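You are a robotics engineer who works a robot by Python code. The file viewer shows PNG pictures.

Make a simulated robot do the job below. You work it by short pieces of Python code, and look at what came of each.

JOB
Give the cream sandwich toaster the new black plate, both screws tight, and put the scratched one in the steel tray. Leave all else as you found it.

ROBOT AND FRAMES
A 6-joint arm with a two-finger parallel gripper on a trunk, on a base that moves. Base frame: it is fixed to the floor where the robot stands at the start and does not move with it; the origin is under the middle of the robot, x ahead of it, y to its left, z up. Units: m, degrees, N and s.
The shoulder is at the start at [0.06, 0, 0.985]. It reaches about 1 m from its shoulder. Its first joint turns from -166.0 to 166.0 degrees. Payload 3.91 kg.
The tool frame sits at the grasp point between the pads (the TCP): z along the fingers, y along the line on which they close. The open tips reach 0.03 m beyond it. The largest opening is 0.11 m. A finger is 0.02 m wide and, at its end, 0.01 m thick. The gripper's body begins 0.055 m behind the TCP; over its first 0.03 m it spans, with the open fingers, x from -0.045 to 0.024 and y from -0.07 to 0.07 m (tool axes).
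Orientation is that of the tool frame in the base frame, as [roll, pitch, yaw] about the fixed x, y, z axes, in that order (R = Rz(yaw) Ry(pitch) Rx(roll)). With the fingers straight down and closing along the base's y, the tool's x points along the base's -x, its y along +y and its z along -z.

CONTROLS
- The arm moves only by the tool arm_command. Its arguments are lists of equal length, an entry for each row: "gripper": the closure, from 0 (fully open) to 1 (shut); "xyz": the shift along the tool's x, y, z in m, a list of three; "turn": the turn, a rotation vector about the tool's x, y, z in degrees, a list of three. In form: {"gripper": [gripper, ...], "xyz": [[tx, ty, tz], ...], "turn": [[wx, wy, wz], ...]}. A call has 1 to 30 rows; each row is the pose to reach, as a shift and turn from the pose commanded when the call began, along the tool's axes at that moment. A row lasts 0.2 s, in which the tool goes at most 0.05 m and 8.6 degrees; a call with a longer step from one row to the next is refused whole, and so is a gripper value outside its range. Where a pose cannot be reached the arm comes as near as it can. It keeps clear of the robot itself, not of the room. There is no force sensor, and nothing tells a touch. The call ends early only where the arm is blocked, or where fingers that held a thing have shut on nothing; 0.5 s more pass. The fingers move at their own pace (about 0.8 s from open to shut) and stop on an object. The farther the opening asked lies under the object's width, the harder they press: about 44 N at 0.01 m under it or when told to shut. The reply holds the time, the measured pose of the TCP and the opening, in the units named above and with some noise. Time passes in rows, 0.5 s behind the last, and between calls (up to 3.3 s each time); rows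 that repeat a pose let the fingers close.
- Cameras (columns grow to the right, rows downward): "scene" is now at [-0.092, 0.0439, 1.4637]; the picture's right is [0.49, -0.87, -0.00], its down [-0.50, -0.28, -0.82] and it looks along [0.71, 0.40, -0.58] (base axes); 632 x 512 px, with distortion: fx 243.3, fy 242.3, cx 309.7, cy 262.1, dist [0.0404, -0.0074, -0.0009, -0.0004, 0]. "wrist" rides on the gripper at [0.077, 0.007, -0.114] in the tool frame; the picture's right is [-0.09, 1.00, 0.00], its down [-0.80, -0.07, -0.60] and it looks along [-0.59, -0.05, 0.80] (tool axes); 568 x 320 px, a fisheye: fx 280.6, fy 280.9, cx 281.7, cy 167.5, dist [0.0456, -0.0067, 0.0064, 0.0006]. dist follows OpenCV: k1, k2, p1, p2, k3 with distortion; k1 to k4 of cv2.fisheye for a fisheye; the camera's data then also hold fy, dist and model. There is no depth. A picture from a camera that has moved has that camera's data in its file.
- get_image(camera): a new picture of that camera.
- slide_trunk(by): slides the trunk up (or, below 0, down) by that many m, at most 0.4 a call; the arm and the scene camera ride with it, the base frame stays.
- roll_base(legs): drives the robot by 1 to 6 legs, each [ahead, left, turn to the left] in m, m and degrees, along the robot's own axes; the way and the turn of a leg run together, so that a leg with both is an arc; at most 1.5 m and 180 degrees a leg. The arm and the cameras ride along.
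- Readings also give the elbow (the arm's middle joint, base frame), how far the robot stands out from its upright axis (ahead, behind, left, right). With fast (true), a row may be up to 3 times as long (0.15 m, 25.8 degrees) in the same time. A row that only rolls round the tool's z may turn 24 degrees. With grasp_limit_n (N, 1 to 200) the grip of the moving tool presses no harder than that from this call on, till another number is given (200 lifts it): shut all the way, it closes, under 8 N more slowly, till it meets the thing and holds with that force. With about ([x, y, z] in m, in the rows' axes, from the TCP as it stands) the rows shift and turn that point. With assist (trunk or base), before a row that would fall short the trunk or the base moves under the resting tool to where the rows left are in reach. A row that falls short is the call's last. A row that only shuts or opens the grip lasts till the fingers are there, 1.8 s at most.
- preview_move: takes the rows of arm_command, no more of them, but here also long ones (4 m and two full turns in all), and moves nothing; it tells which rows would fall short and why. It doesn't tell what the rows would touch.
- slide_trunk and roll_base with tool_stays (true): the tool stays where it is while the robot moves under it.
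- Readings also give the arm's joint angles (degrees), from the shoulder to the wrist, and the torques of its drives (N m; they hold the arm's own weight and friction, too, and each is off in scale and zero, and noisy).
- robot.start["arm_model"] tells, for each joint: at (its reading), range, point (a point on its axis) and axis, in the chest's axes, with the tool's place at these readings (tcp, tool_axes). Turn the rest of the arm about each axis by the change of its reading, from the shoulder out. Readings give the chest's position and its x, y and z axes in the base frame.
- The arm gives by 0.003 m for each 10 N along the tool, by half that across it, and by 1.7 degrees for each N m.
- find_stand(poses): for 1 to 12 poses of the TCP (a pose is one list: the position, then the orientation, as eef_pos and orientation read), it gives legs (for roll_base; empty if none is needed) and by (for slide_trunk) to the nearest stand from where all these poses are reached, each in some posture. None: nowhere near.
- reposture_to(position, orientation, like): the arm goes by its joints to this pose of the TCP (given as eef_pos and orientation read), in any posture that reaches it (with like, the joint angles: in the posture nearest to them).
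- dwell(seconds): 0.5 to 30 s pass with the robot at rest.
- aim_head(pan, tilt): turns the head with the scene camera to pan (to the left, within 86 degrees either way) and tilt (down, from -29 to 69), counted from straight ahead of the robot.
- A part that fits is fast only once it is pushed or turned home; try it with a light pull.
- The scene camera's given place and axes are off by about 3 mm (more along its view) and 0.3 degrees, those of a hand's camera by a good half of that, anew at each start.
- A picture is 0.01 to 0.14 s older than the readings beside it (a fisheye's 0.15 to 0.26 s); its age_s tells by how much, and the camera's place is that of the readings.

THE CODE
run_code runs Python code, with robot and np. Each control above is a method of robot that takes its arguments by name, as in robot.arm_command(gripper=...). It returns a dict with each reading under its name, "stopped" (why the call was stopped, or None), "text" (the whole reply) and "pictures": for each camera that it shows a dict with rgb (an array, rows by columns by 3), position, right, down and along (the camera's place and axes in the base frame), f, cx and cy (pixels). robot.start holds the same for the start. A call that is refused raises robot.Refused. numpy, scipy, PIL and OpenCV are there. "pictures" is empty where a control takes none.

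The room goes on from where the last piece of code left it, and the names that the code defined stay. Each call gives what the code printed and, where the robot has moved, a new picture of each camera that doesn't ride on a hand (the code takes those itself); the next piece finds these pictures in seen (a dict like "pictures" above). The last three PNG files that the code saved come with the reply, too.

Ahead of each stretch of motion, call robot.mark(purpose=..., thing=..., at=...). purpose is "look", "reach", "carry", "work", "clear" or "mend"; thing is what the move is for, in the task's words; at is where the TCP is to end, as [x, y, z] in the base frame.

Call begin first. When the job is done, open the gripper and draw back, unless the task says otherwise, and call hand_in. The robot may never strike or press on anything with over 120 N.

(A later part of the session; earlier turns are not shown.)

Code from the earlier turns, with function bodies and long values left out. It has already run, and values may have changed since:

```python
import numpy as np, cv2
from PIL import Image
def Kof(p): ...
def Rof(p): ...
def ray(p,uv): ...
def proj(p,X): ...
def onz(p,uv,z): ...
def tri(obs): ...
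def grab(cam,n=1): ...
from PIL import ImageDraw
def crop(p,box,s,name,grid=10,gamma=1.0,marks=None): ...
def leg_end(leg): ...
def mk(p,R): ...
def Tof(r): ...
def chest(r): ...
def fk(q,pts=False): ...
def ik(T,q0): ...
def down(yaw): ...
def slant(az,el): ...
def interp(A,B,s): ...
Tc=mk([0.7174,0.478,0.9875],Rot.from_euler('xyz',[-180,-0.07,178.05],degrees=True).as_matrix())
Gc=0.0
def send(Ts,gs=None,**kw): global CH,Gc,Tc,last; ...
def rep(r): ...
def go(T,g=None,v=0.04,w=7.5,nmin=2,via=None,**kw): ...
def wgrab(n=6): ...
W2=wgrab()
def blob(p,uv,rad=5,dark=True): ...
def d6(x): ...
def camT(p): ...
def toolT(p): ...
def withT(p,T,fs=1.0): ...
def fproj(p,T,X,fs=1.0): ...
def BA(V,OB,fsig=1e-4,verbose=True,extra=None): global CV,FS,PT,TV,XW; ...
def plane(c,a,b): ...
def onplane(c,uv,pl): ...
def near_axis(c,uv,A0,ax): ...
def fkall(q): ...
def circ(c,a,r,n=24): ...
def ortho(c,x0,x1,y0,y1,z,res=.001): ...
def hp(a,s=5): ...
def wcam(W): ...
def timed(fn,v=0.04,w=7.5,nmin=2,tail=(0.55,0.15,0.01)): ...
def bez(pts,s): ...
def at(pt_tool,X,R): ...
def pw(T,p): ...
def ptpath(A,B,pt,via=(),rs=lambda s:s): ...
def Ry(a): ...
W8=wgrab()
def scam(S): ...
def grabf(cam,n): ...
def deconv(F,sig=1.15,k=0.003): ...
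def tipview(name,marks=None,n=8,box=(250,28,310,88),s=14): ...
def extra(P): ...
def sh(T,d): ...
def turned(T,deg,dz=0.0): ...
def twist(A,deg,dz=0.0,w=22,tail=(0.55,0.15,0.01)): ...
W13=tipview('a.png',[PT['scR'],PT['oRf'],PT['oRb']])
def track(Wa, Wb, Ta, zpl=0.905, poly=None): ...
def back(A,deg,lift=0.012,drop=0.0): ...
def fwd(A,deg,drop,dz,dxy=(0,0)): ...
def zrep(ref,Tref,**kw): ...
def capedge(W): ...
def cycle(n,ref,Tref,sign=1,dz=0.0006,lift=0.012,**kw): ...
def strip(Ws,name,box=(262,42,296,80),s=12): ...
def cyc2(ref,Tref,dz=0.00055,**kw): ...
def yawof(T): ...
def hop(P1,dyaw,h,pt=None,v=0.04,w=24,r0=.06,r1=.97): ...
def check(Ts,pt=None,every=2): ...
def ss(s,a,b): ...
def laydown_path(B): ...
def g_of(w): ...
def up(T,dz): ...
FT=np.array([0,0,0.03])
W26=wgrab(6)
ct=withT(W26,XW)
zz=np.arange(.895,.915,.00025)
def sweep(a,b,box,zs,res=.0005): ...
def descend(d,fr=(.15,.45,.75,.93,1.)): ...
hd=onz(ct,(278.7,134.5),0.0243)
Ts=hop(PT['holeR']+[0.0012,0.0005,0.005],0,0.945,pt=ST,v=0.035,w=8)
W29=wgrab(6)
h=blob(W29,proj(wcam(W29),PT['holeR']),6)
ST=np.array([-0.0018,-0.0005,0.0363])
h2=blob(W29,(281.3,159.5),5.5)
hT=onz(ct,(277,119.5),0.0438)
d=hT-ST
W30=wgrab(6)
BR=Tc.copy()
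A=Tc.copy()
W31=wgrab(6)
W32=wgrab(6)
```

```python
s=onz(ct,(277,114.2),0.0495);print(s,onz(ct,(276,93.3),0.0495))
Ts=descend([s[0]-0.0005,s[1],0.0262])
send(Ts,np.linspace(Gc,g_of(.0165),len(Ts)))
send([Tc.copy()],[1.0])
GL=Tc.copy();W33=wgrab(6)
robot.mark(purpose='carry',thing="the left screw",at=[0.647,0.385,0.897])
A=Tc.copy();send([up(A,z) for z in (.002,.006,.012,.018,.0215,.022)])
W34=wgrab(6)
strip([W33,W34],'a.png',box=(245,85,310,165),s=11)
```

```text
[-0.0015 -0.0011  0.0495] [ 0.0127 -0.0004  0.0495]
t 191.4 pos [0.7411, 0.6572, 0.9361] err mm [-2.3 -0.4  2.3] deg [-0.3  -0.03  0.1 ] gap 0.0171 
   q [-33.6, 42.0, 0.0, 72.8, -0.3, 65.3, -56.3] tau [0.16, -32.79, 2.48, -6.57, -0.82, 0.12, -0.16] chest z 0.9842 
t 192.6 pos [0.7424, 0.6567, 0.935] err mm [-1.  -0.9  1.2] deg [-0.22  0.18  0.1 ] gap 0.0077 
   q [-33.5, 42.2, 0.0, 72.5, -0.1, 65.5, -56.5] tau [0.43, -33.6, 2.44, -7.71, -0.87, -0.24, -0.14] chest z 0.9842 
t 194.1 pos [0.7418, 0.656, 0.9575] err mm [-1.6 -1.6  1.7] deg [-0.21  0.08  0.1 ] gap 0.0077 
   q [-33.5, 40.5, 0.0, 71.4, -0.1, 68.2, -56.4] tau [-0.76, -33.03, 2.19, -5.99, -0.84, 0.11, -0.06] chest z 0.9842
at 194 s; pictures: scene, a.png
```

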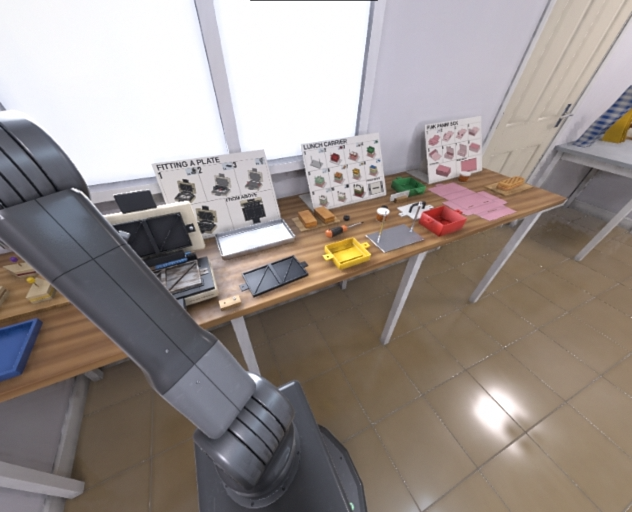

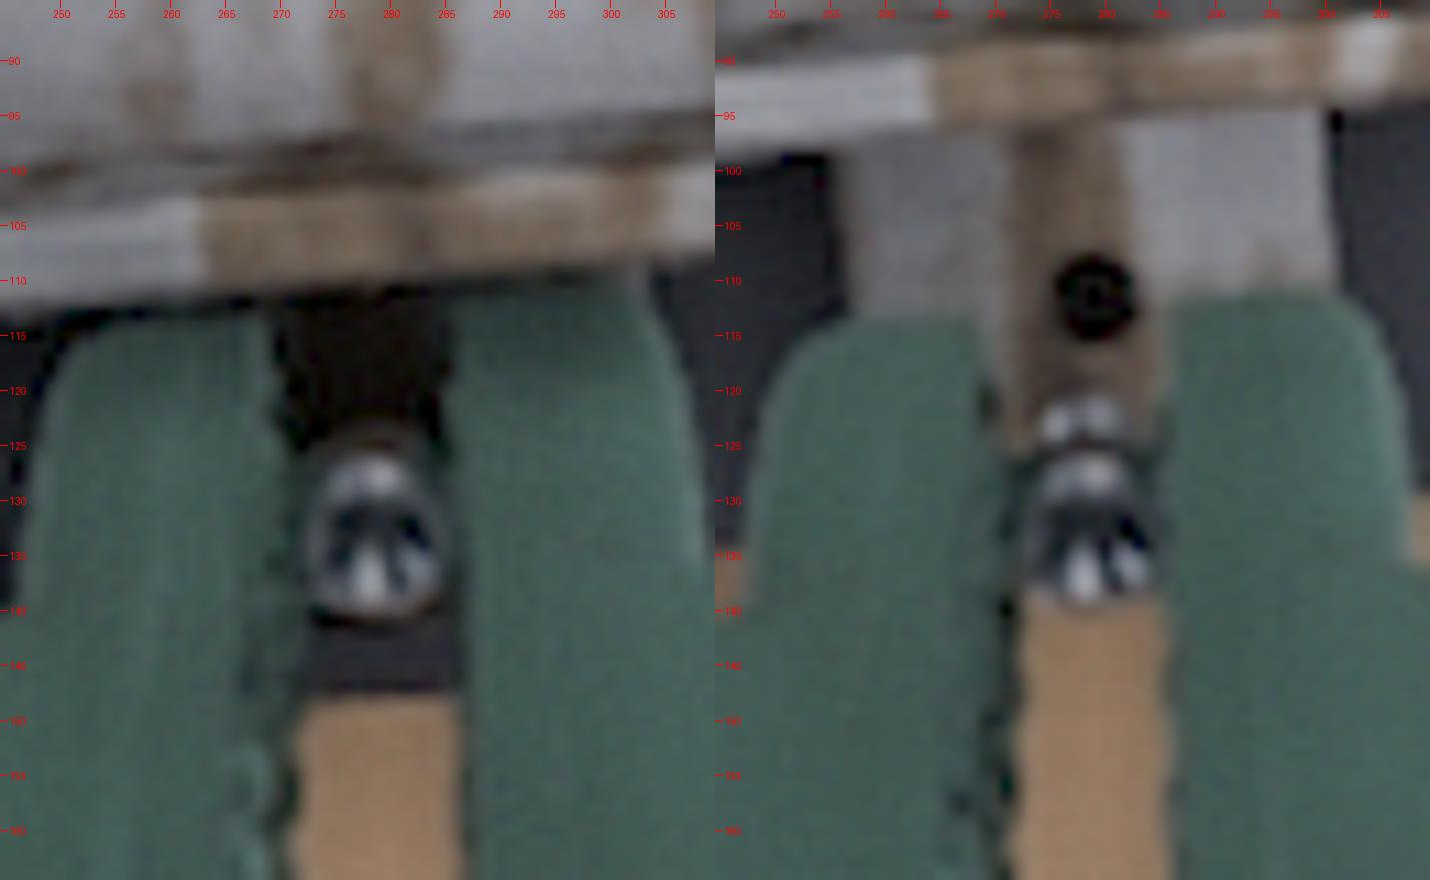

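```python
ST=onz(ct,(277.7,123.5),0.0363);print(ST)
B=sh(BR,[-0.0004,0.0005,-0.0122]);B[:2,3]+=(PT['holeL']-PT['holeR'])[:2]
A=Tc.copy()
Ts=timed(ptpath(A,B,ST,via=[pw(A,ST)+[0,0,.03],[*pw(B,ST)[:2],.955],[*pw(B,ST)[:2],.94]]),v=0.044)
print(np.array([pw(T,ST) for T in Ts]))
send(Ts)
W35=wgrab(6);strip([W29,W35],'a.png',box=(245,60,310,160),s=10)
```

```text
[-0.0013 -0.0005  0.0363]
[[0.7394 0.6467 0.9293]
 [0.7283 0.6153 0.9368]
 [0.7142 0.5752 0.9416]
 [0.7    0.5349 0.9438]
 [0.6858 0.4946 0.9437]
 [0.6716 0.4544 0.9405]
 [0.6578 0.4153 0.9308]
 [0.6484 0.3887 0.901 ]
 [0.6477 0.3867 0.8776]
 [0.6477 0.3867 0.8712]
 [0.6477 0.3867 0.8708]]
t 197.1 pos [0.6464, 0.385, 0.9078] err mm [-1.  -0.4  0.7] deg [-0.21  0.08  0.1 ] gap 0.0077 
   q [-9.1, 25.6, 0.0, 107.1, -0.2, 47.4, -80.8] tau [-0.61, -21.41, 2.75, -4.39, -0.68, 0.0, -0.01] chest z 0.9848
at 197 s; pictures: scene, a.png
```

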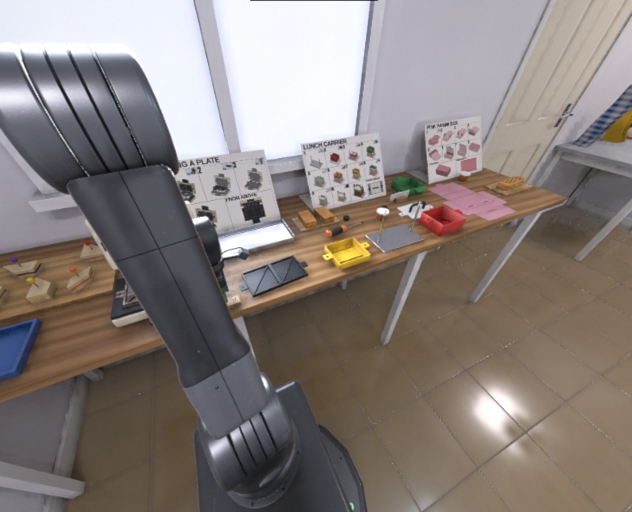

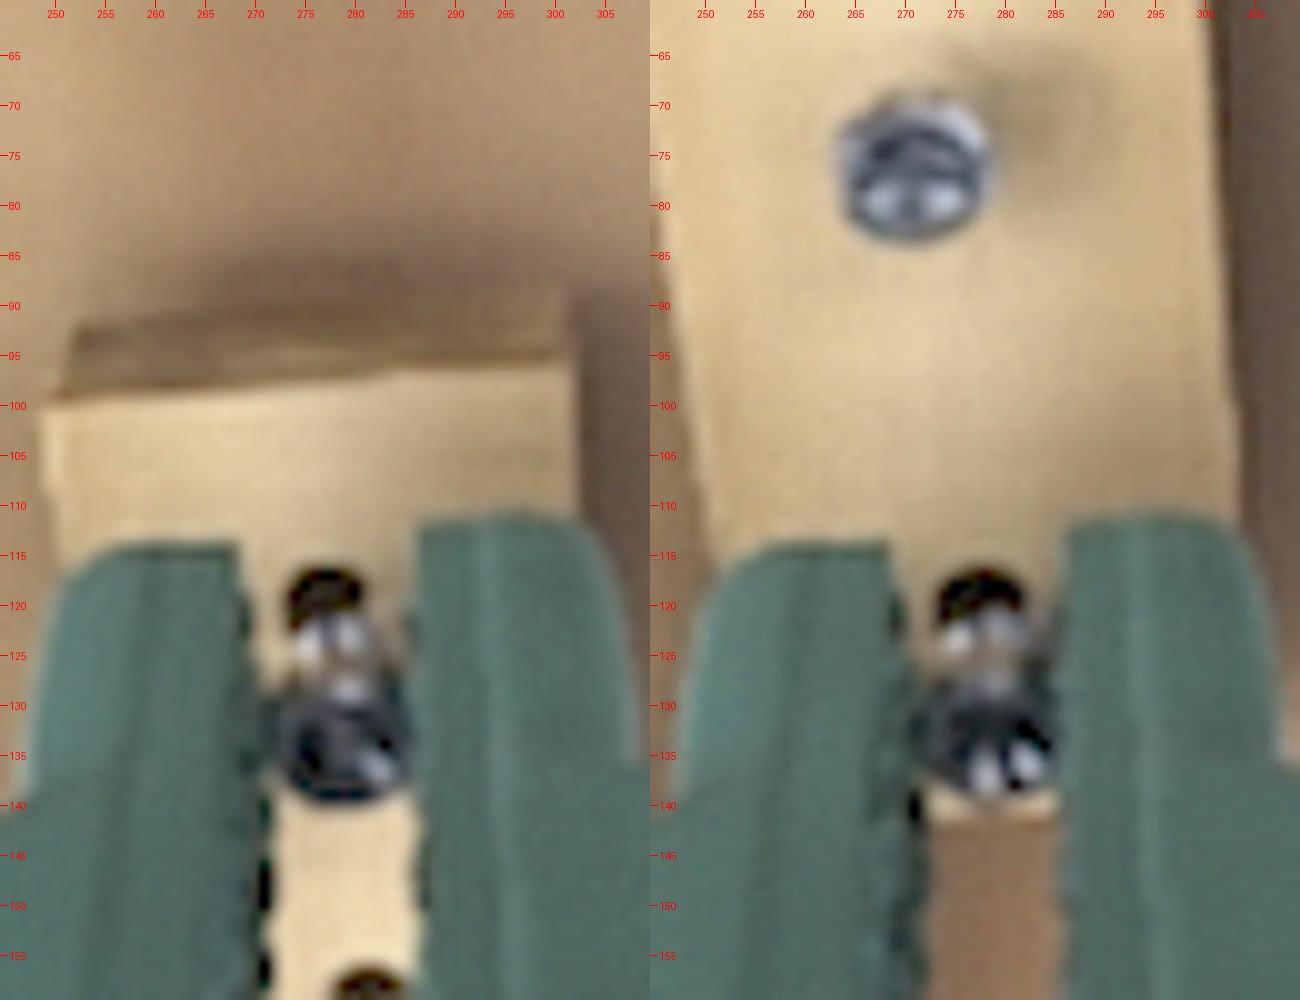

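```python
d=onz(ct,(277.6,119.9),0.0417)-ST;print(d)
send(descend([d[0],d[1],0.0110],fr=(.15,.4,.65,.88,.98,1.)))
W36=wgrab(6);strip([W30,W36],'a.png',box=(245,85,310,180),s=10)
crop(W26,(160,100,400,210),6,'b.png',grid=10,gamma=.55)
crop(W2,(330,20,470,160),8,'c.png',grid=10,gamma=.55)
```

```text
[-0.0003 -0.0002  0.0054]
t 198.5 pos [0.6456, 0.3861, 0.8976] err mm [-1.9  0.4  1.5] deg [-0.21  0.08  0.1 ] gap 0.0077 
   q [-9.1, 26.9, 0.0, 107.6, -0.2, 45.6, -80.8] tau [0.46, -21.58, 2.69, -4.47, -0.59, 0.09, -0.13] chest z 0.9848
at 199 s; pictures: scene, a.png, b.png, c.png
```

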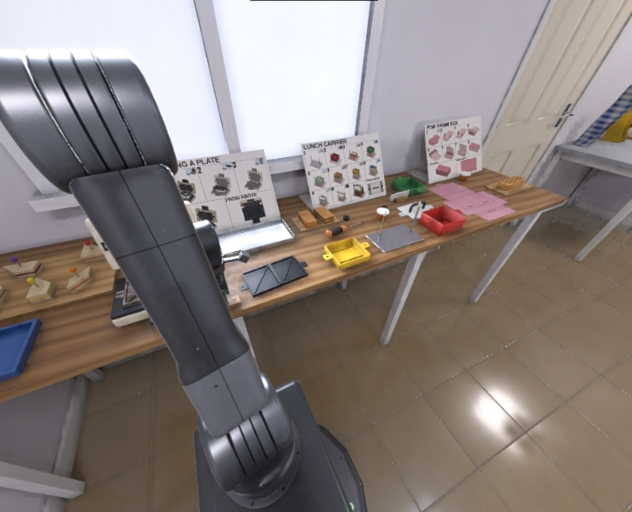

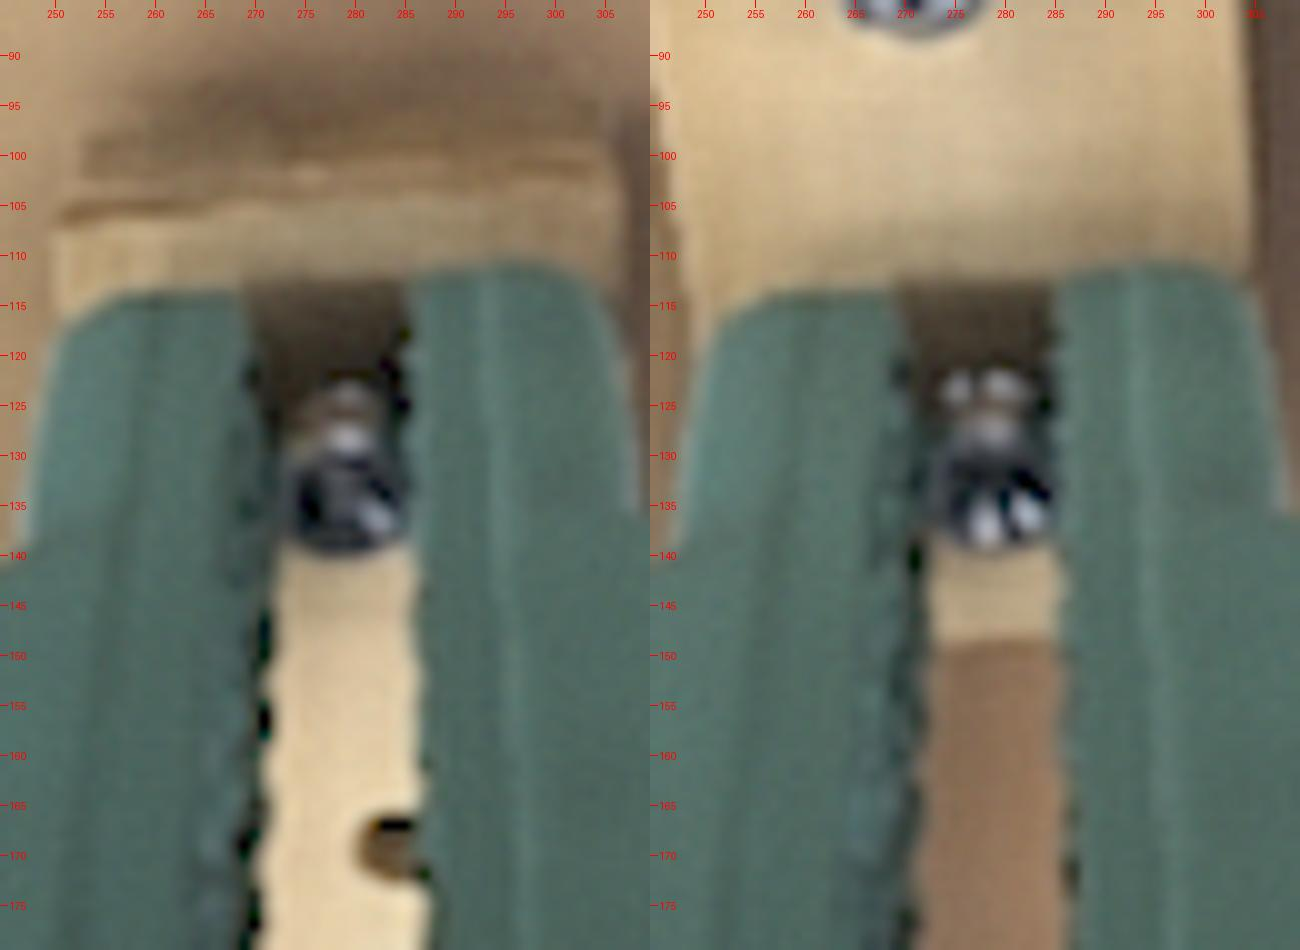

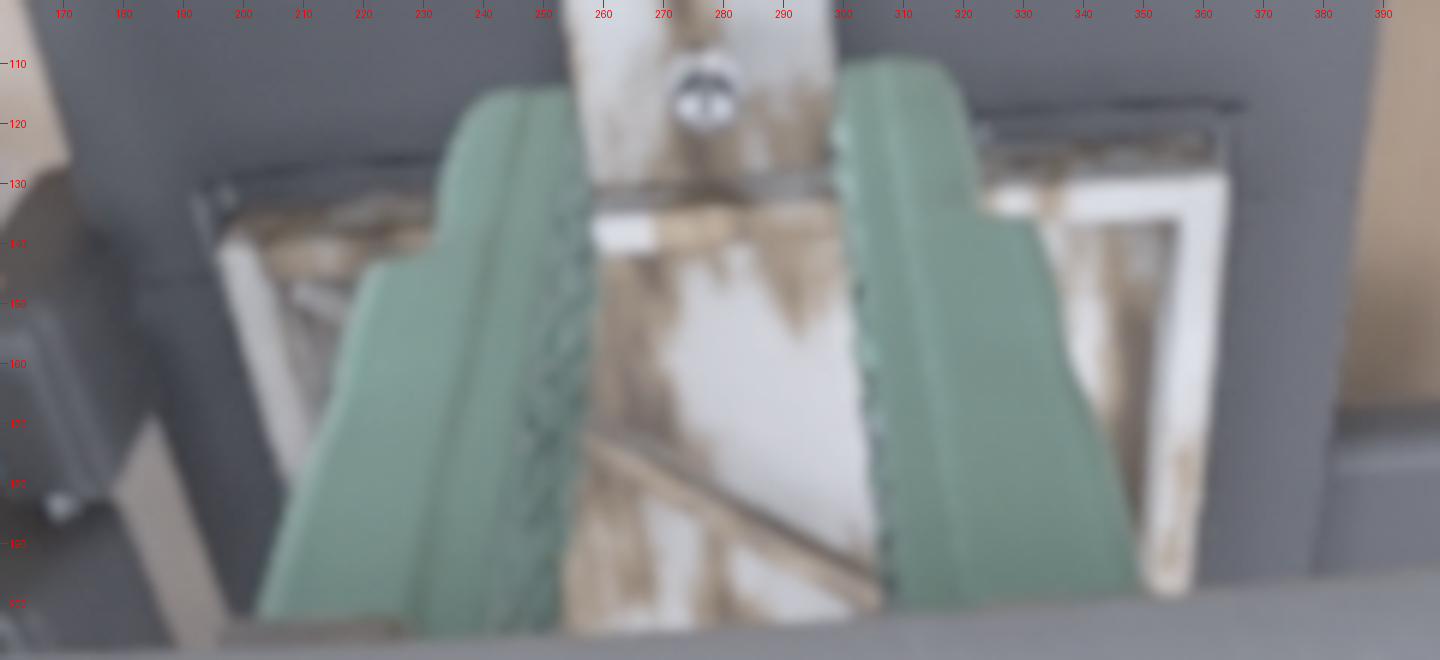

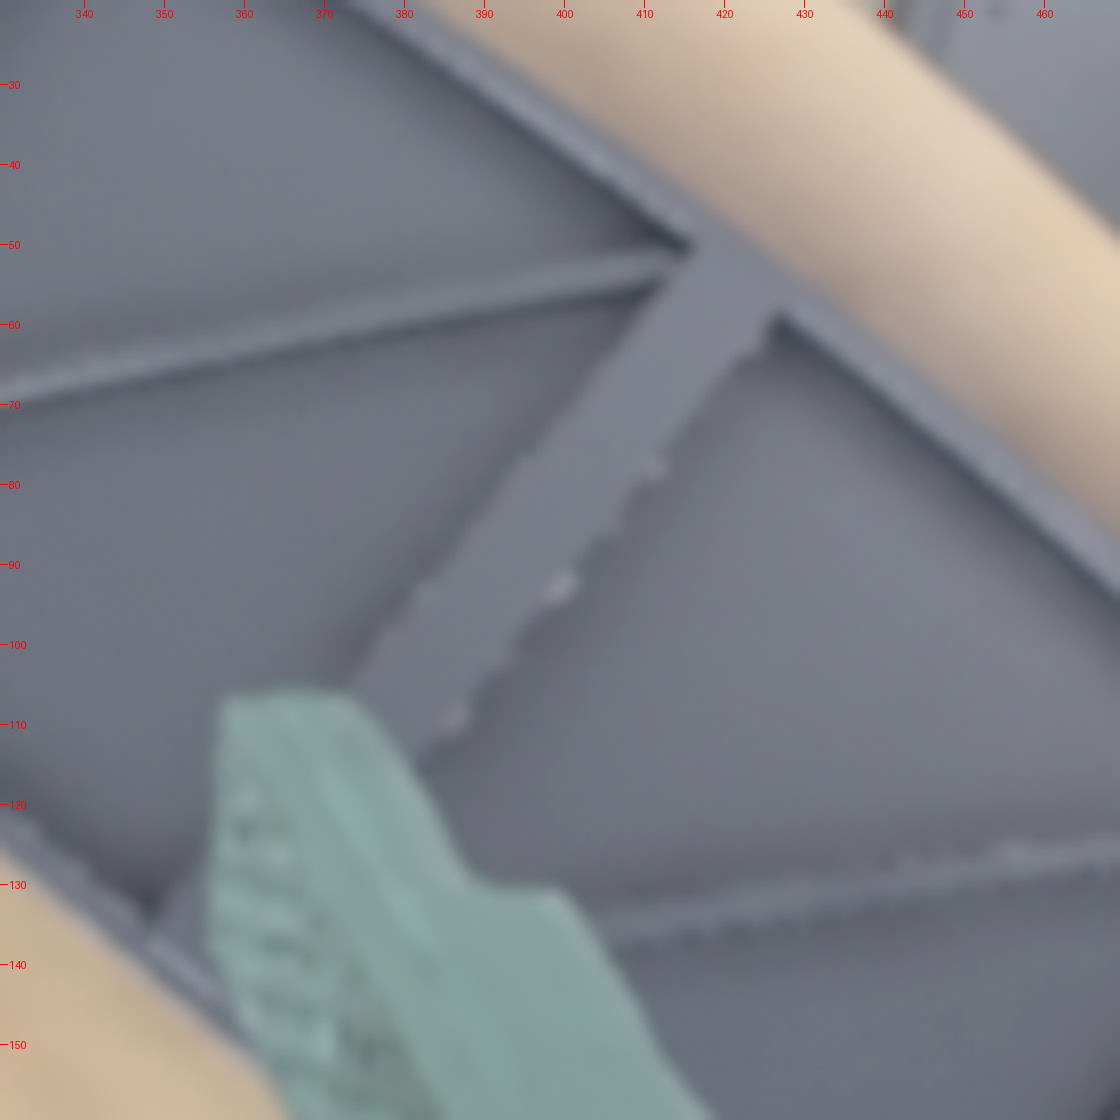

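```python
for a,b in (('W1','W10'),('W1','W9'),('W9','W10')): sweep(a,b,(.722,.755,.45,.475),zz);sweep(a,b,(.72,.79,.5385,.5445),np.arange(.9,.92,.00025))
c13,c8=wcam(W13),wcam(W8)
print('FR',tri([(c13,(34,46)),(CV['W9'],(89.5,141.5)),(CV['W10'],(501,105.3))]))
print('FL',tri([(c13,(207,99)),(CV['W26'],(145.5,31)),(CV['W10'],(360.5,6))]))
print('BL',tri([(c13,(186,181)),(CV['W26'],(20,72))]))
def orthoimg(c,box,z,res=.0005,grid=.02,gamma=.8):
    a=ortho(c,*box,z,res);im=Image.fromarray(((a.clip(0,255)/255)**gamma*255).astype(np.uint8));d=ImageDraw.Draw(im)
    for x in np.arange(np.ceil(box[0]/grid)*grid,box[1],grid): Y=(box[1]-x)/res;d.line([(0,Y),(8,Y)],fill='red');d.text((10,Y-5),'%.2f'%x,fill='red')
    for y in np.arange(np.ceil(box[2]/grid)*grid,box[3],grid): X=(box[3]-y)/res;d.line([(X,0),(X,8)],fill='red');d.text((X-10,9),'%.2f'%y,fill='red')
    return im
orthoimg(c13,(.84,1.08,.05,.43),0.874,.0003).save('a.png')
orthoimg(CV['W1'],(.66,.85,.39,.70),0.9123,.00025).save('b.png')
```

```text
W1 W10 0.9047 0.98
W1 W10 0.92 0.11
W1 W9 0.903 0.42
W1 W9 0.915 0.96
W9 W10 0.906 0.4
W9 W10 0.9155 0.08
FR (array([0.8864, 0.1134, 0.8915]), [array([-0.8, -3.8]), array([1.8, 4.2]), array([-0.9, -0.2])])
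FL (array([0.8586, 0.3771, 0.8854]), [array([-1.6, -1.3]), array([-1.9,  1.5]), array([-1.6, -0.5])])
BL (array([1.0394, 0.4   , 0.8464]), [array([-0.1,  0. ]), array([0.2, 0.1])])
at 199 s; pictures: a.png, b.png
```

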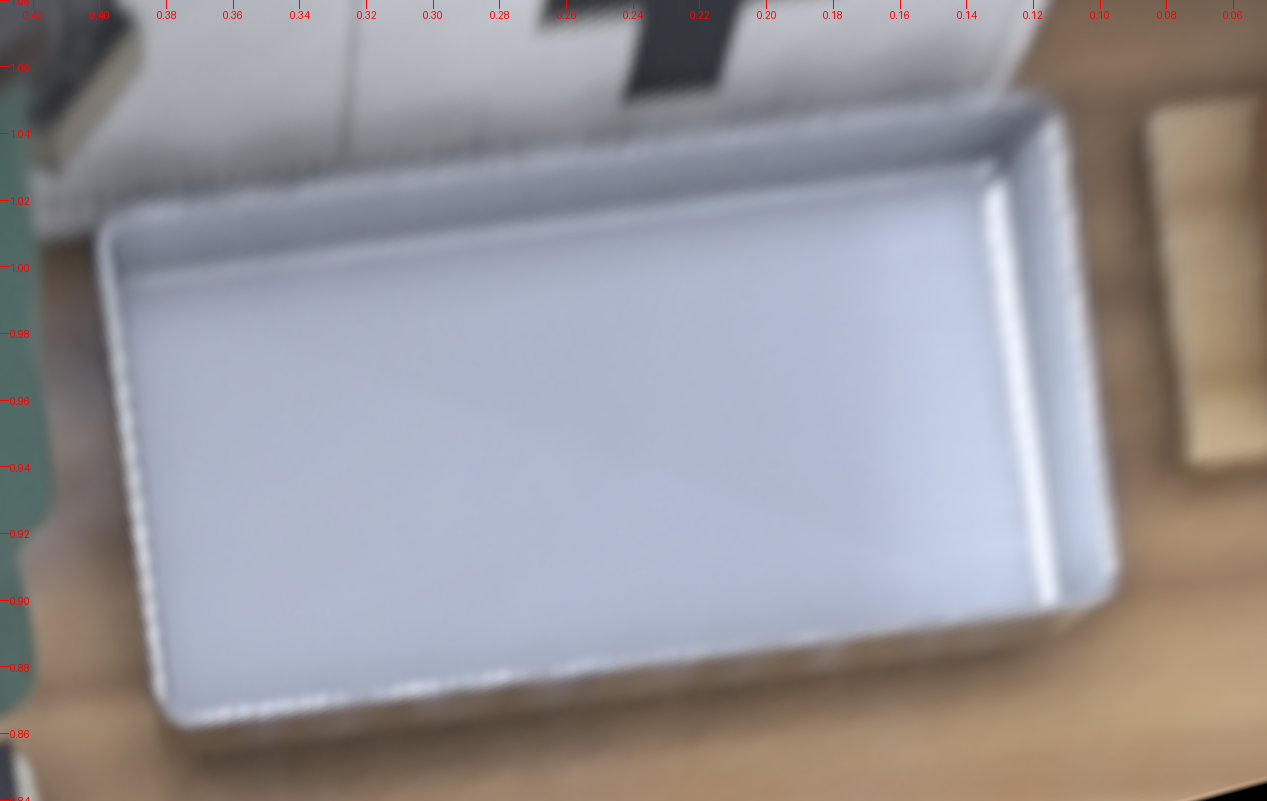

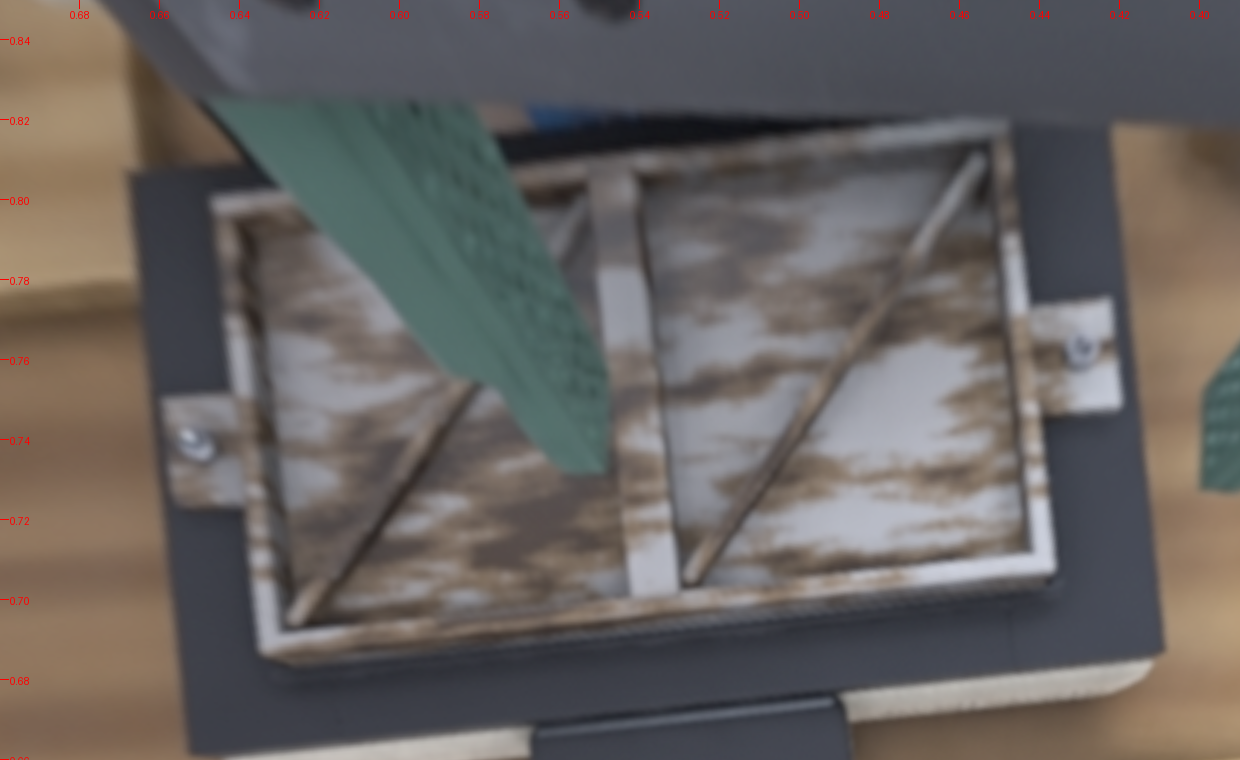

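```python
BL=Tc.copy();A=Tc.copy()
robot.mark(purpose='clear',thing="the left screw",at=up(A,.02)[:3,3].tolist())
send([A,A,up(A,.004),up(A,.013),up(A,.019),up(A,.02)],[g_of(.02)]*6)
W37=wgrab(6)
PC=np.array([0.7531,0.5418])
robot.mark(purpose='reach',thing="the scratched plate",at=[*PC,0.936])
Ts=hop([PC[0]+.0012,PC[1]+.0005,0.930],186.1-(yawof(Tc)%360),0.96,pt=FT,v=0.04,w=12,r0=.04,r1=.9)
send(Ts,np.linspace(Gc,g_of(.032),len(Ts)),fast=True)
W38=wgrab(6);m=proj(wcam(W38),[*PC,0.9123]);print(m)
strip([W37],'a.png',box=(245,50,310,150),s=8);crop(W38,(60,0,500,220),3,'b.png',grid=10,marks=m)
orthoimg(CV['W10'],(.84,1.08,.05,.43),0.874,.0004).save('c.png')
```

```text
t 200.5 pos [0.6472, 0.3872, 0.9188] err mm [-0.3  1.5  2.7] deg [-0.21  0.08  0.1 ] gap 0.0197 
   q [-9.1, 24.5, 0.0, 106.3, -0.2, 49.3, -80.8] tau [-0.05, -21.97, 2.68, -3.6, -0.61, -0.02, -0.14] chest z 0.9848 
t 203.3 pos [0.7531, 0.5436, 0.9608] err mm [-1.2  1.3  0.8] deg [-0.1  -0.01  0.  ] gap 0.0305 
   q [-22.8, 35.4, 0.0, 79.5, -0.1, 65.1, 22.8] tau [-0.11, -30.43, 2.41, -6.17, -0.74, -0.06, -0.13] chest z 0.9848 
[277.7816 112.1849]
at 203 s; pictures: scene, a.png, b.png, c.png
```

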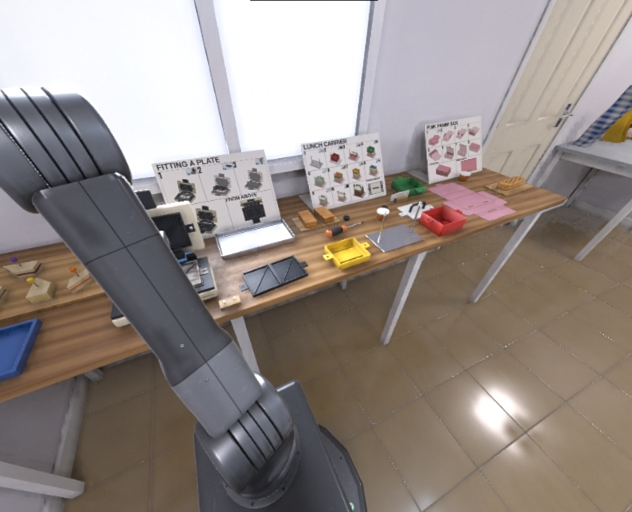

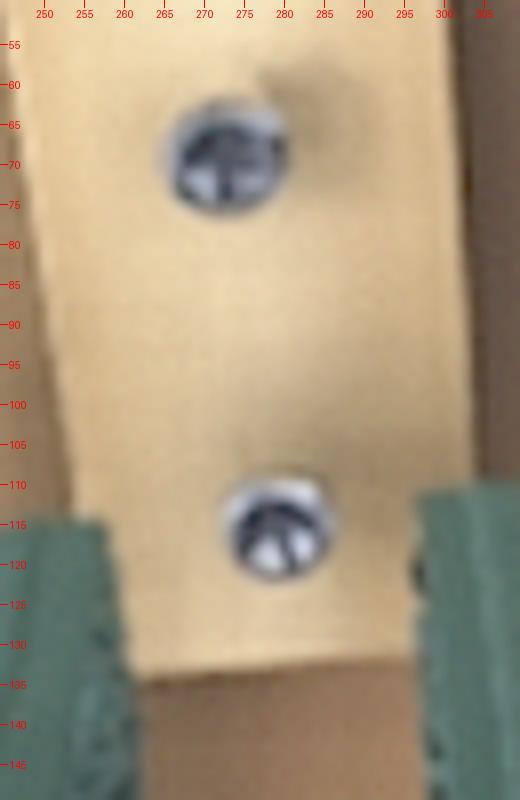

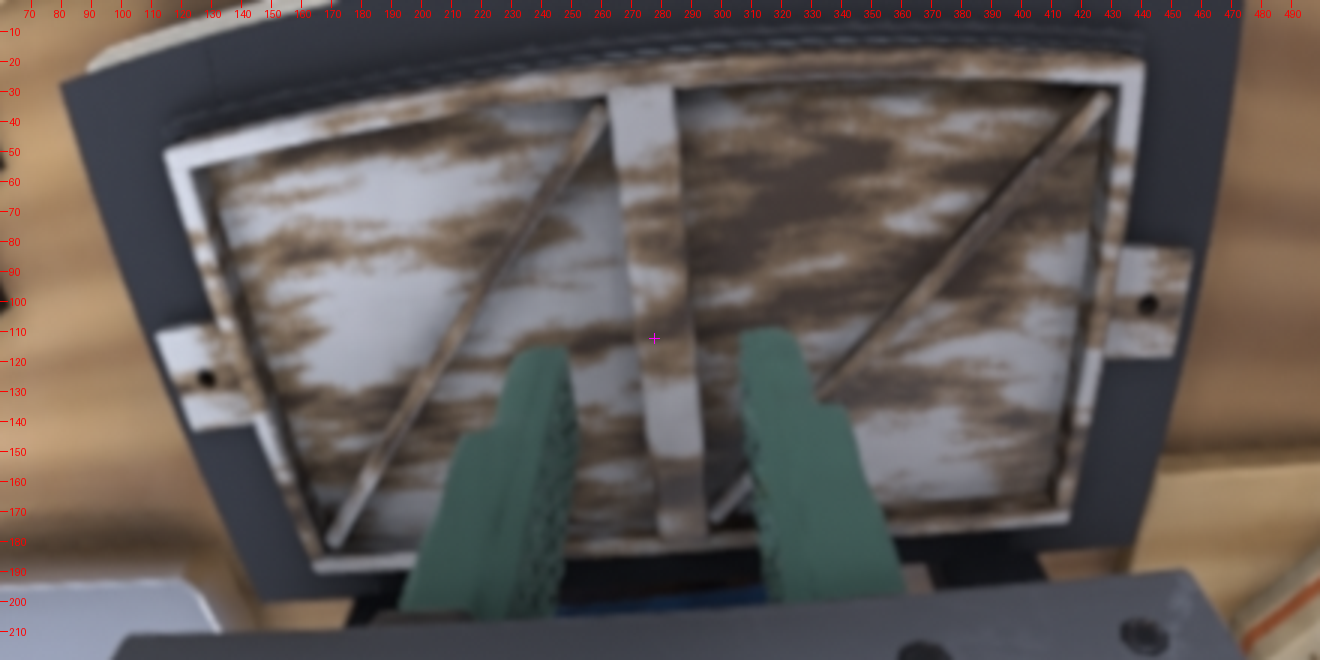

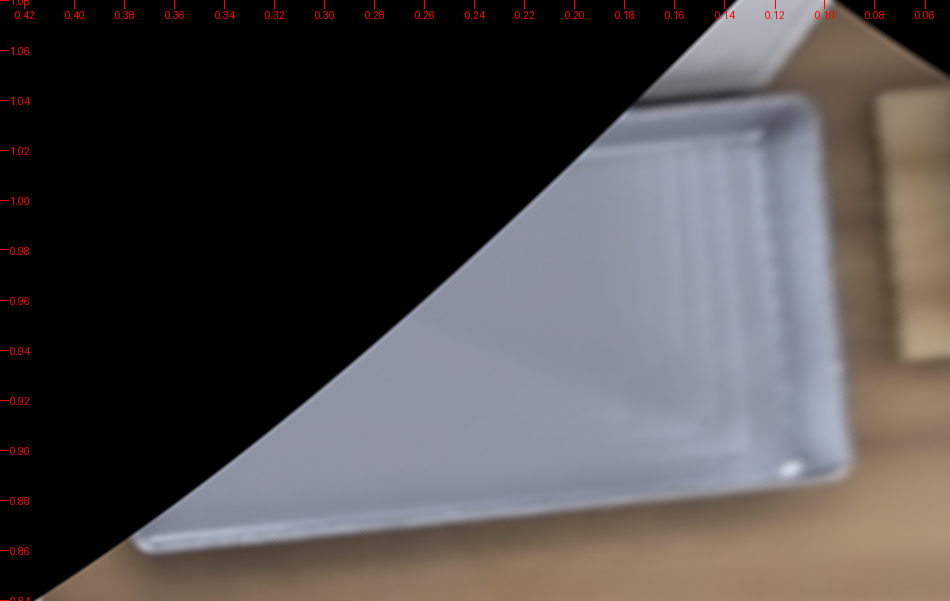

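```python
def holes_tool(W,uR,uL,sp=0.2265,rad=5.5):
    a,b=blob(W,uR,rad),blob(W,uL,rad);P=onz(ct,[a,b],0.05);k=sp/np.linalg.norm(P[0]-P[1]);P=ct['position']+(P-ct['position'])*k
    d=P[1]-P[0];print('holes px',a.round(2),b.round(2),'mid',P.mean(0),'angle',round(np.degrees(np.arctan2(-d[0],d[1])),2));return P.mean(0),np.degrees(np.arctan2(-d[0],d[1]))
mid,ang=holes_tool(W38,(128.5,125.5),(442.3,101.3))
Ts=descend([mid[0],mid[1],Tc[2,3]-0.9330])
send(Ts,np.linspace(Gc,g_of(.022),len(Ts)))
W39=wgrab(4);holes_tool(W39,*proj(ct,[[0,-.113,.0305],[0,.113,.0305]]))
send([Tc.copy()],[1.0],grasp_limit_n=200)
GP=Tc.copy();W40=wgrab(6);holes_tool(W40,*proj(ct,[[0,-.113,.0305],[0,.113,.0305]]))
crop(W40,(60,0,500,220),3,'b.png',grid=10)
```

```text
holes px [128.79 126.1 ] [442.34 101.41] mid [-0.0013  0.0022  0.0569] angle -0.15
t 205.2 pos [0.7547, 0.544, 0.9349] err mm [-0.6 -0.6  1.9] deg [-0.21  0.08  0.  ] gap 0.0233 
   q [-22.8, 37.7, 0.0, 80.9, -0.1, 61.5, 22.8] tau [0.34, -31.1, 2.76, -5.17, -0.81, -0.03, -0.13] chest z 0.9848 
holes px [107.73 144.52] [459.96 117.72] mid [0.0004 0.0001 0.029 ] angle -0.07
t 206.0 pos [0.7545, 0.5439, 0.9332] err mm [-0.8 -0.7  0.2] deg [-0.21  0.08  0.  ] gap 0.0115 
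   q [-22.8, 37.8, 0.0, 80.7, -0.2, 61.7, 22.8] tau [-0.29, -30.15, 2.43, -5.85, -0.59, 0.05, -0.11] chest z 0.9848 
holes px [108.65 144.19] [460.57 117.8 ] mid [0.0003 0.0008 0.0292] angle -0.01
at 206 s; pictures: scene, b.png
```

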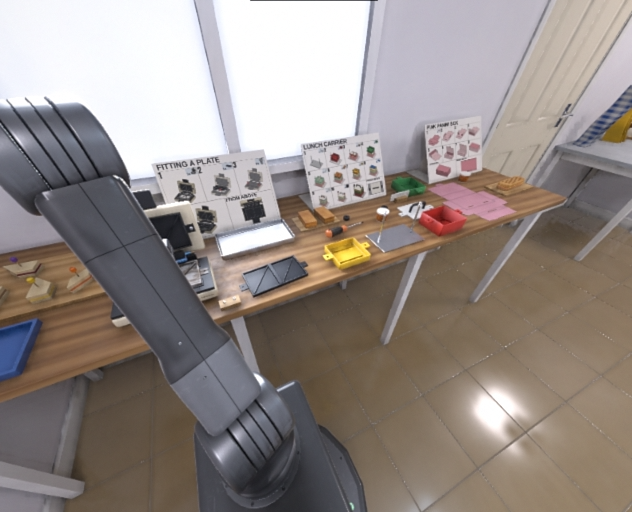

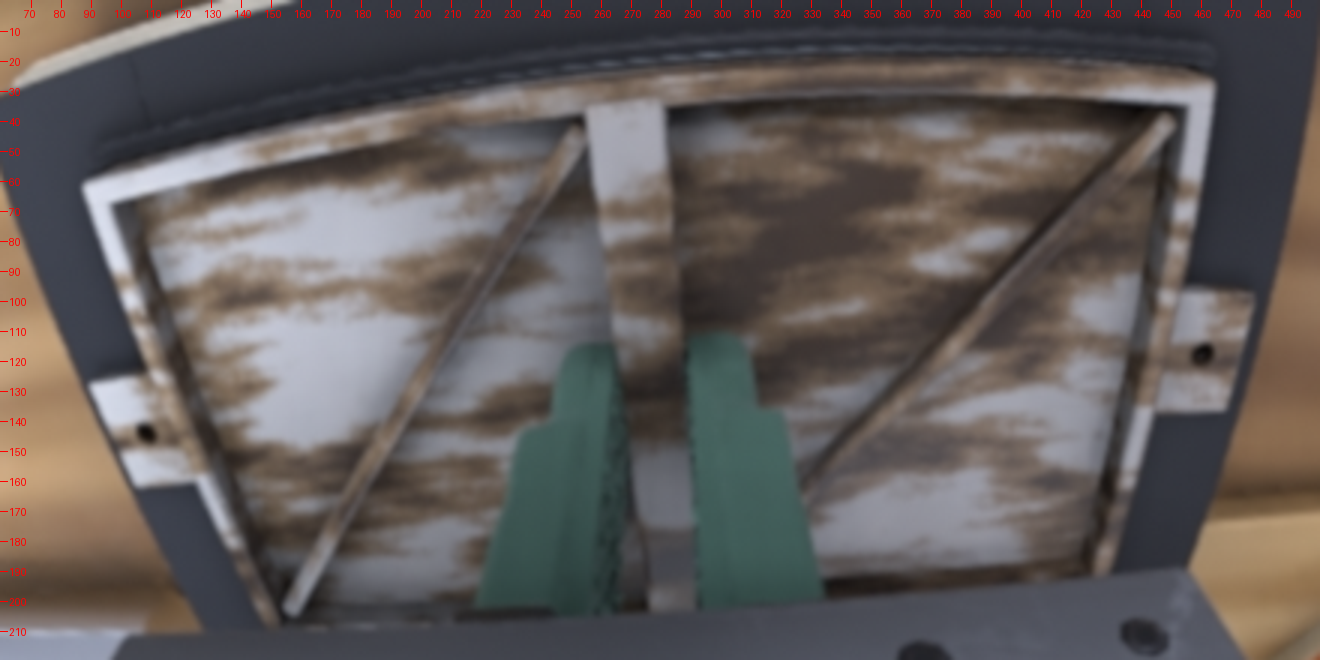

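```python
TR=np.array([0.952,0.2415])
robot.mark(purpose='carry',thing="the scratched plate",at=[*TR,0.888])
A=Tc.copy();send([up(A,z) for z in (.002,.007,.016,.027,.035,.0378,.038)])
W41=wgrab(6);holes_tool(W41,(108.6,144.2),(460.5,117.8))
crop(W41,(0,0,568,320),2,'a.png',grid=50,gamma=.7)
```

```text
t 207.5 pos [0.7541, 0.5451, 0.9731] err mm [-1.2  0.5  2.1] deg [-0.21  0.08  0.  ] gap 0.0115 
   q [-22.9, 34.9, 0.0, 78.2, -0.1, 67.1, 22.9] tau [0.4, -32.01, 2.6, -7.32, -0.95, 0.03, -0.12] chest z 0.9848 
holes px [108.29 145.07] [461.7  118.51] mid [0.0002 0.001  0.0282] angle -0.04
at 208 s; pictures: scene, a.png
```

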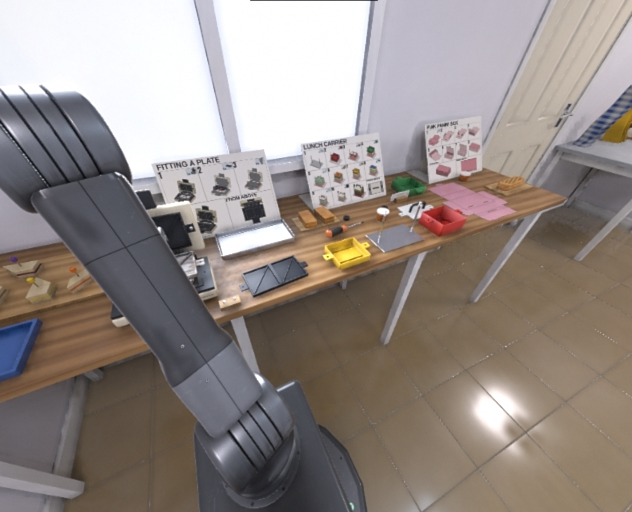

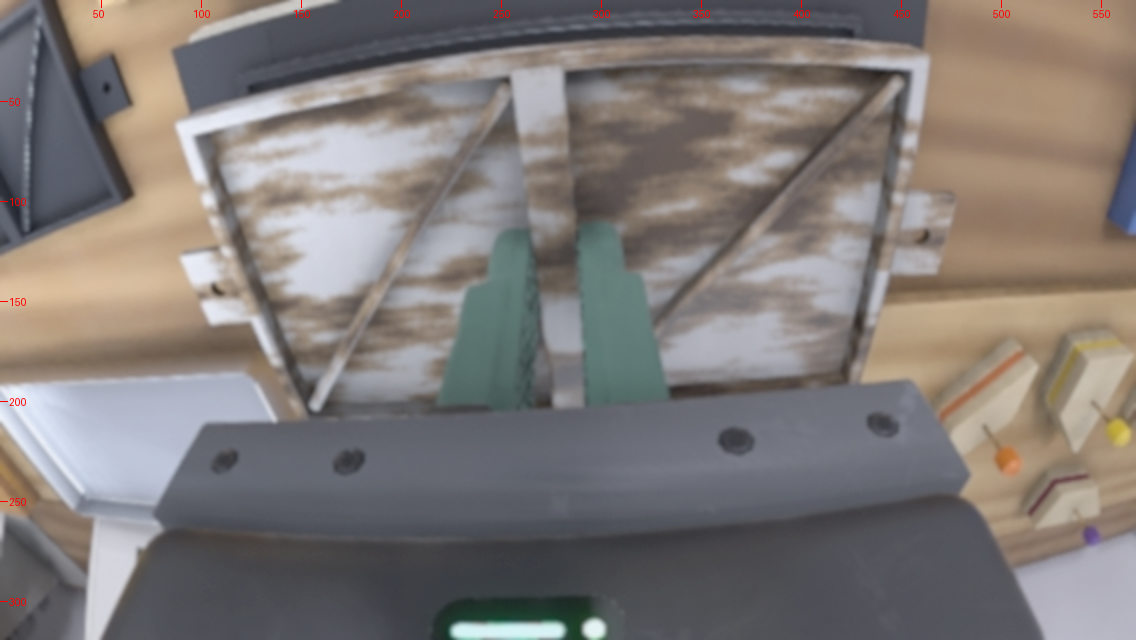

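```python
ex=np.array([np.cos(np.radians(6.1)),np.sin(np.radians(6.1)),0]);ey=np.array([-ex[1],ex[0],0])
O=np.array([*GP[:2,3],0])
def tf(x,y,z): return O+ex*x+ey*y+[0,0,z]
def inv_tf(p): return np.array([(p-O)@ex,(p-O)@ey,p[2]])
B=mk([TR[0]+.001,TR[1],0.918],Tc[:3,:3]);print(inv_tf(B[:3,3]))
Z=np.zeros(3)
Ts=timed(ptpath(Tc.copy(),B,Z,via=[tf(-.02,-.2,.972),tf(-.04,-.33,.97),tf(-.03,-.34,.96),tf(.16,-.325,.95)]),v=0.036)
c=np.array([inv_tf(T[:3,3]) for T in Ts]);print(c)
assert np.all((c[:,0]<0.002)|(c[:,1]<-0.27))
check(Ts,None,6)
send(Ts)
W42=wgrab(6);crop(W42,(0,0,568,320),2,'a.png',grid=50,gamma=.7)
S7=grab('scene',6);crop(S7,(190,180,320,280),9,'b.png')
```

```text
[ 0.1643 -0.3224  0.918 ]
[[-0.0014 -0.0138  0.9711]
 [-0.0042 -0.0414  0.9712]
 [-0.0079 -0.0759  0.9712]
 [-0.0115 -0.1104  0.9711]
 [-0.0149 -0.145   0.9708]
 [-0.0176 -0.1795  0.9703]
 [-0.0188 -0.2142  0.9694]
 [-0.017  -0.2488  0.9679]
 [-0.0082 -0.2821  0.9653]
 [ 0.0134 -0.3083  0.9609]
 [ 0.0448 -0.3216  0.9555]
 [ 0.0786 -0.3262  0.9495]
 [ 0.1125 -0.3265  0.9424]
 [ 0.1457 -0.3247  0.9325]
 [ 0.1619 -0.3229  0.9229]
 [ 0.1643 -0.3224  0.9183]
 [ 0.1643 -0.3224  0.918 ]]
0 [-21.  35.   0.  79.   0.  66.  21.] 0.0 [0.755 0.531 0.971]  wrist [0.755 0.531 1.176] housing [0.712 0.615 1.176]
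6 [ 1. 32.  0. 84.  0. 64. -1.] 0.0 [0.759 0.33  0.969]  wrist [0.759 0.33  1.174] housing [0.751 0.424 1.174]
12 [ 11.  52.   0.  54.   0.  75. -11.] 0.0 [0.902 0.232 0.942]  wrist [0.902 0.232 1.147] housing [0.91  0.327 1.147]
16 [ 10.  60.   0.  42.   0.  78. -10.] 0.0 [0.953 0.242 0.918]  wrist [0.953 0.241 1.123] housing [0.959 0.336 1.123]
t 211.9 pos [0.9533, 0.2406, 0.92] err mm [ 0.3 -0.9  2. ] deg [-0.11  0.09  0.  ] gap 0.0115 
   q [9.8, 59.2, 0.0, 42.3, -0.2, 78.5, -9.9] tau [-0.5, -46.81, 2.65, -7.85, -1.06, -0.14, -0.08] chest z 0.9851
at 212 s; pictures: scene, a.png, b.png
```

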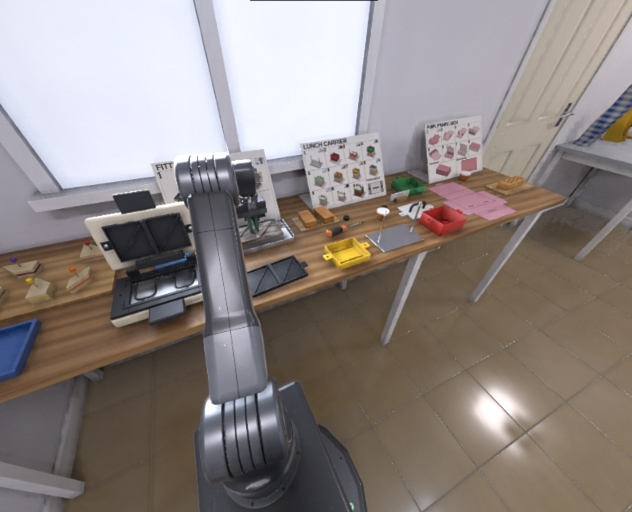

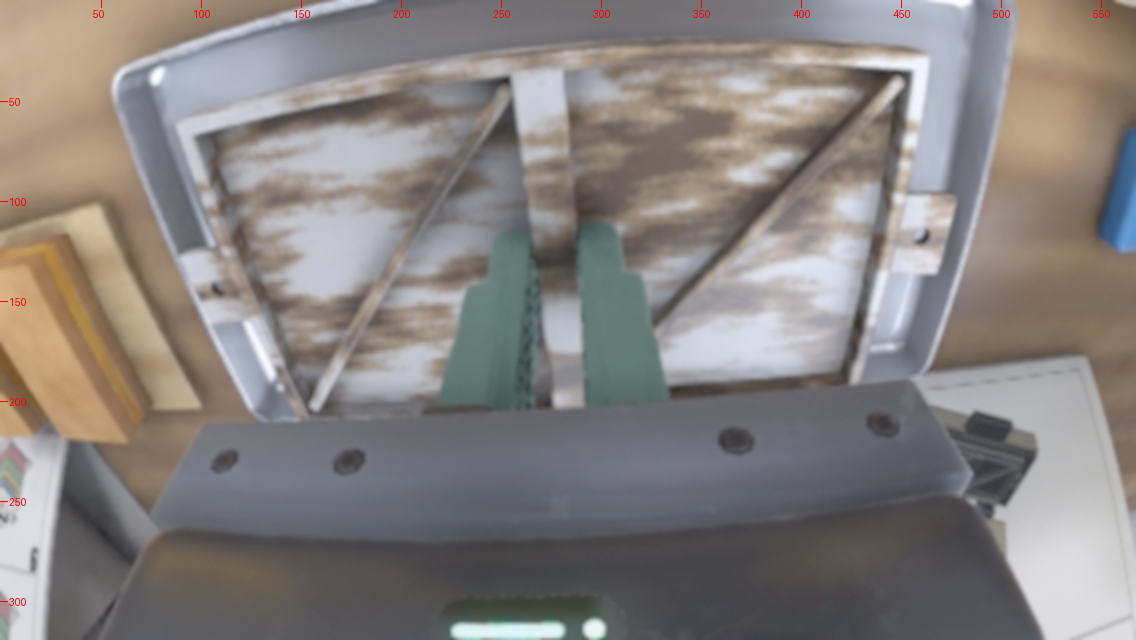

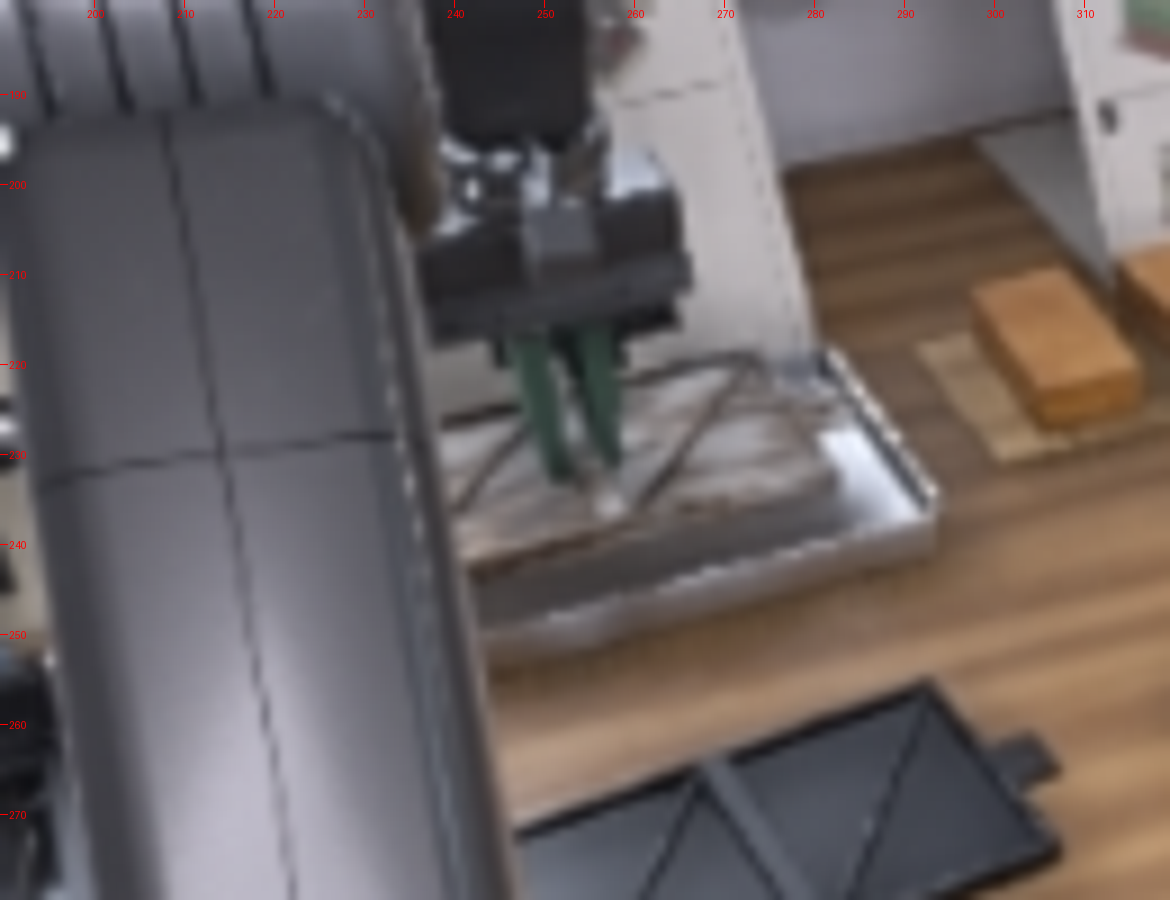

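```python
P=onz(ct,[(58,37),(130,208),(463,186),(497,70),(88,125),(150,6)],0.046);print(P)
cx=(P[0,0]+ (P[1,0]+P[2,0])/2)/2;cy=(P[3,1]+P[4,1])/2;print(cx,cy)
assert abs(cx)<.01 and abs(cy)<.01
# plate underside is 0.0335 under the TCP; tray floor about 0.8545
send(descend([cx,cy-.001,Tc[2,3]-0.8855],fr=(.12,.36,.62,.82,.94,.99,1.)))
W43=wgrab(4);holes_tool(W43,(108.6,144.2),(460.5,117.8));crop(W43,(0,0,568,320),2,'a.png',grid=50,gamma=.7)
```

```text
[[ 0.0751 -0.1356  0.046 ]
 [-0.0734 -0.1371  0.046 ]
 [-0.0734  0.1496  0.046 ]
 [ 0.0275  0.1489  0.046 ]
 [ 0.0092 -0.1381  0.046 ]
 [ 0.0761 -0.0647  0.046 ]]
0.0008445182016023206 0.005367959413471915
t 213.6 pos [0.95, 0.2462, 0.8887] err mm [-1.7  0.4  3.2] deg [-0.21  0.08  0.  ] gap 0.0115 
   q [9.4, 60.6, 0.0, 44.9, -0.2, 74.5, -9.4] tau [-0.28, -44.33, 2.67, -7.58, -0.82, 0.08, -0.04] chest z 0.9852 
holes px [108.86 144.43] [461.09 118.32] mid [0.0001 0.0011 0.029 ] angle 0.03
at 214 s; pictures: scene, a.png
```

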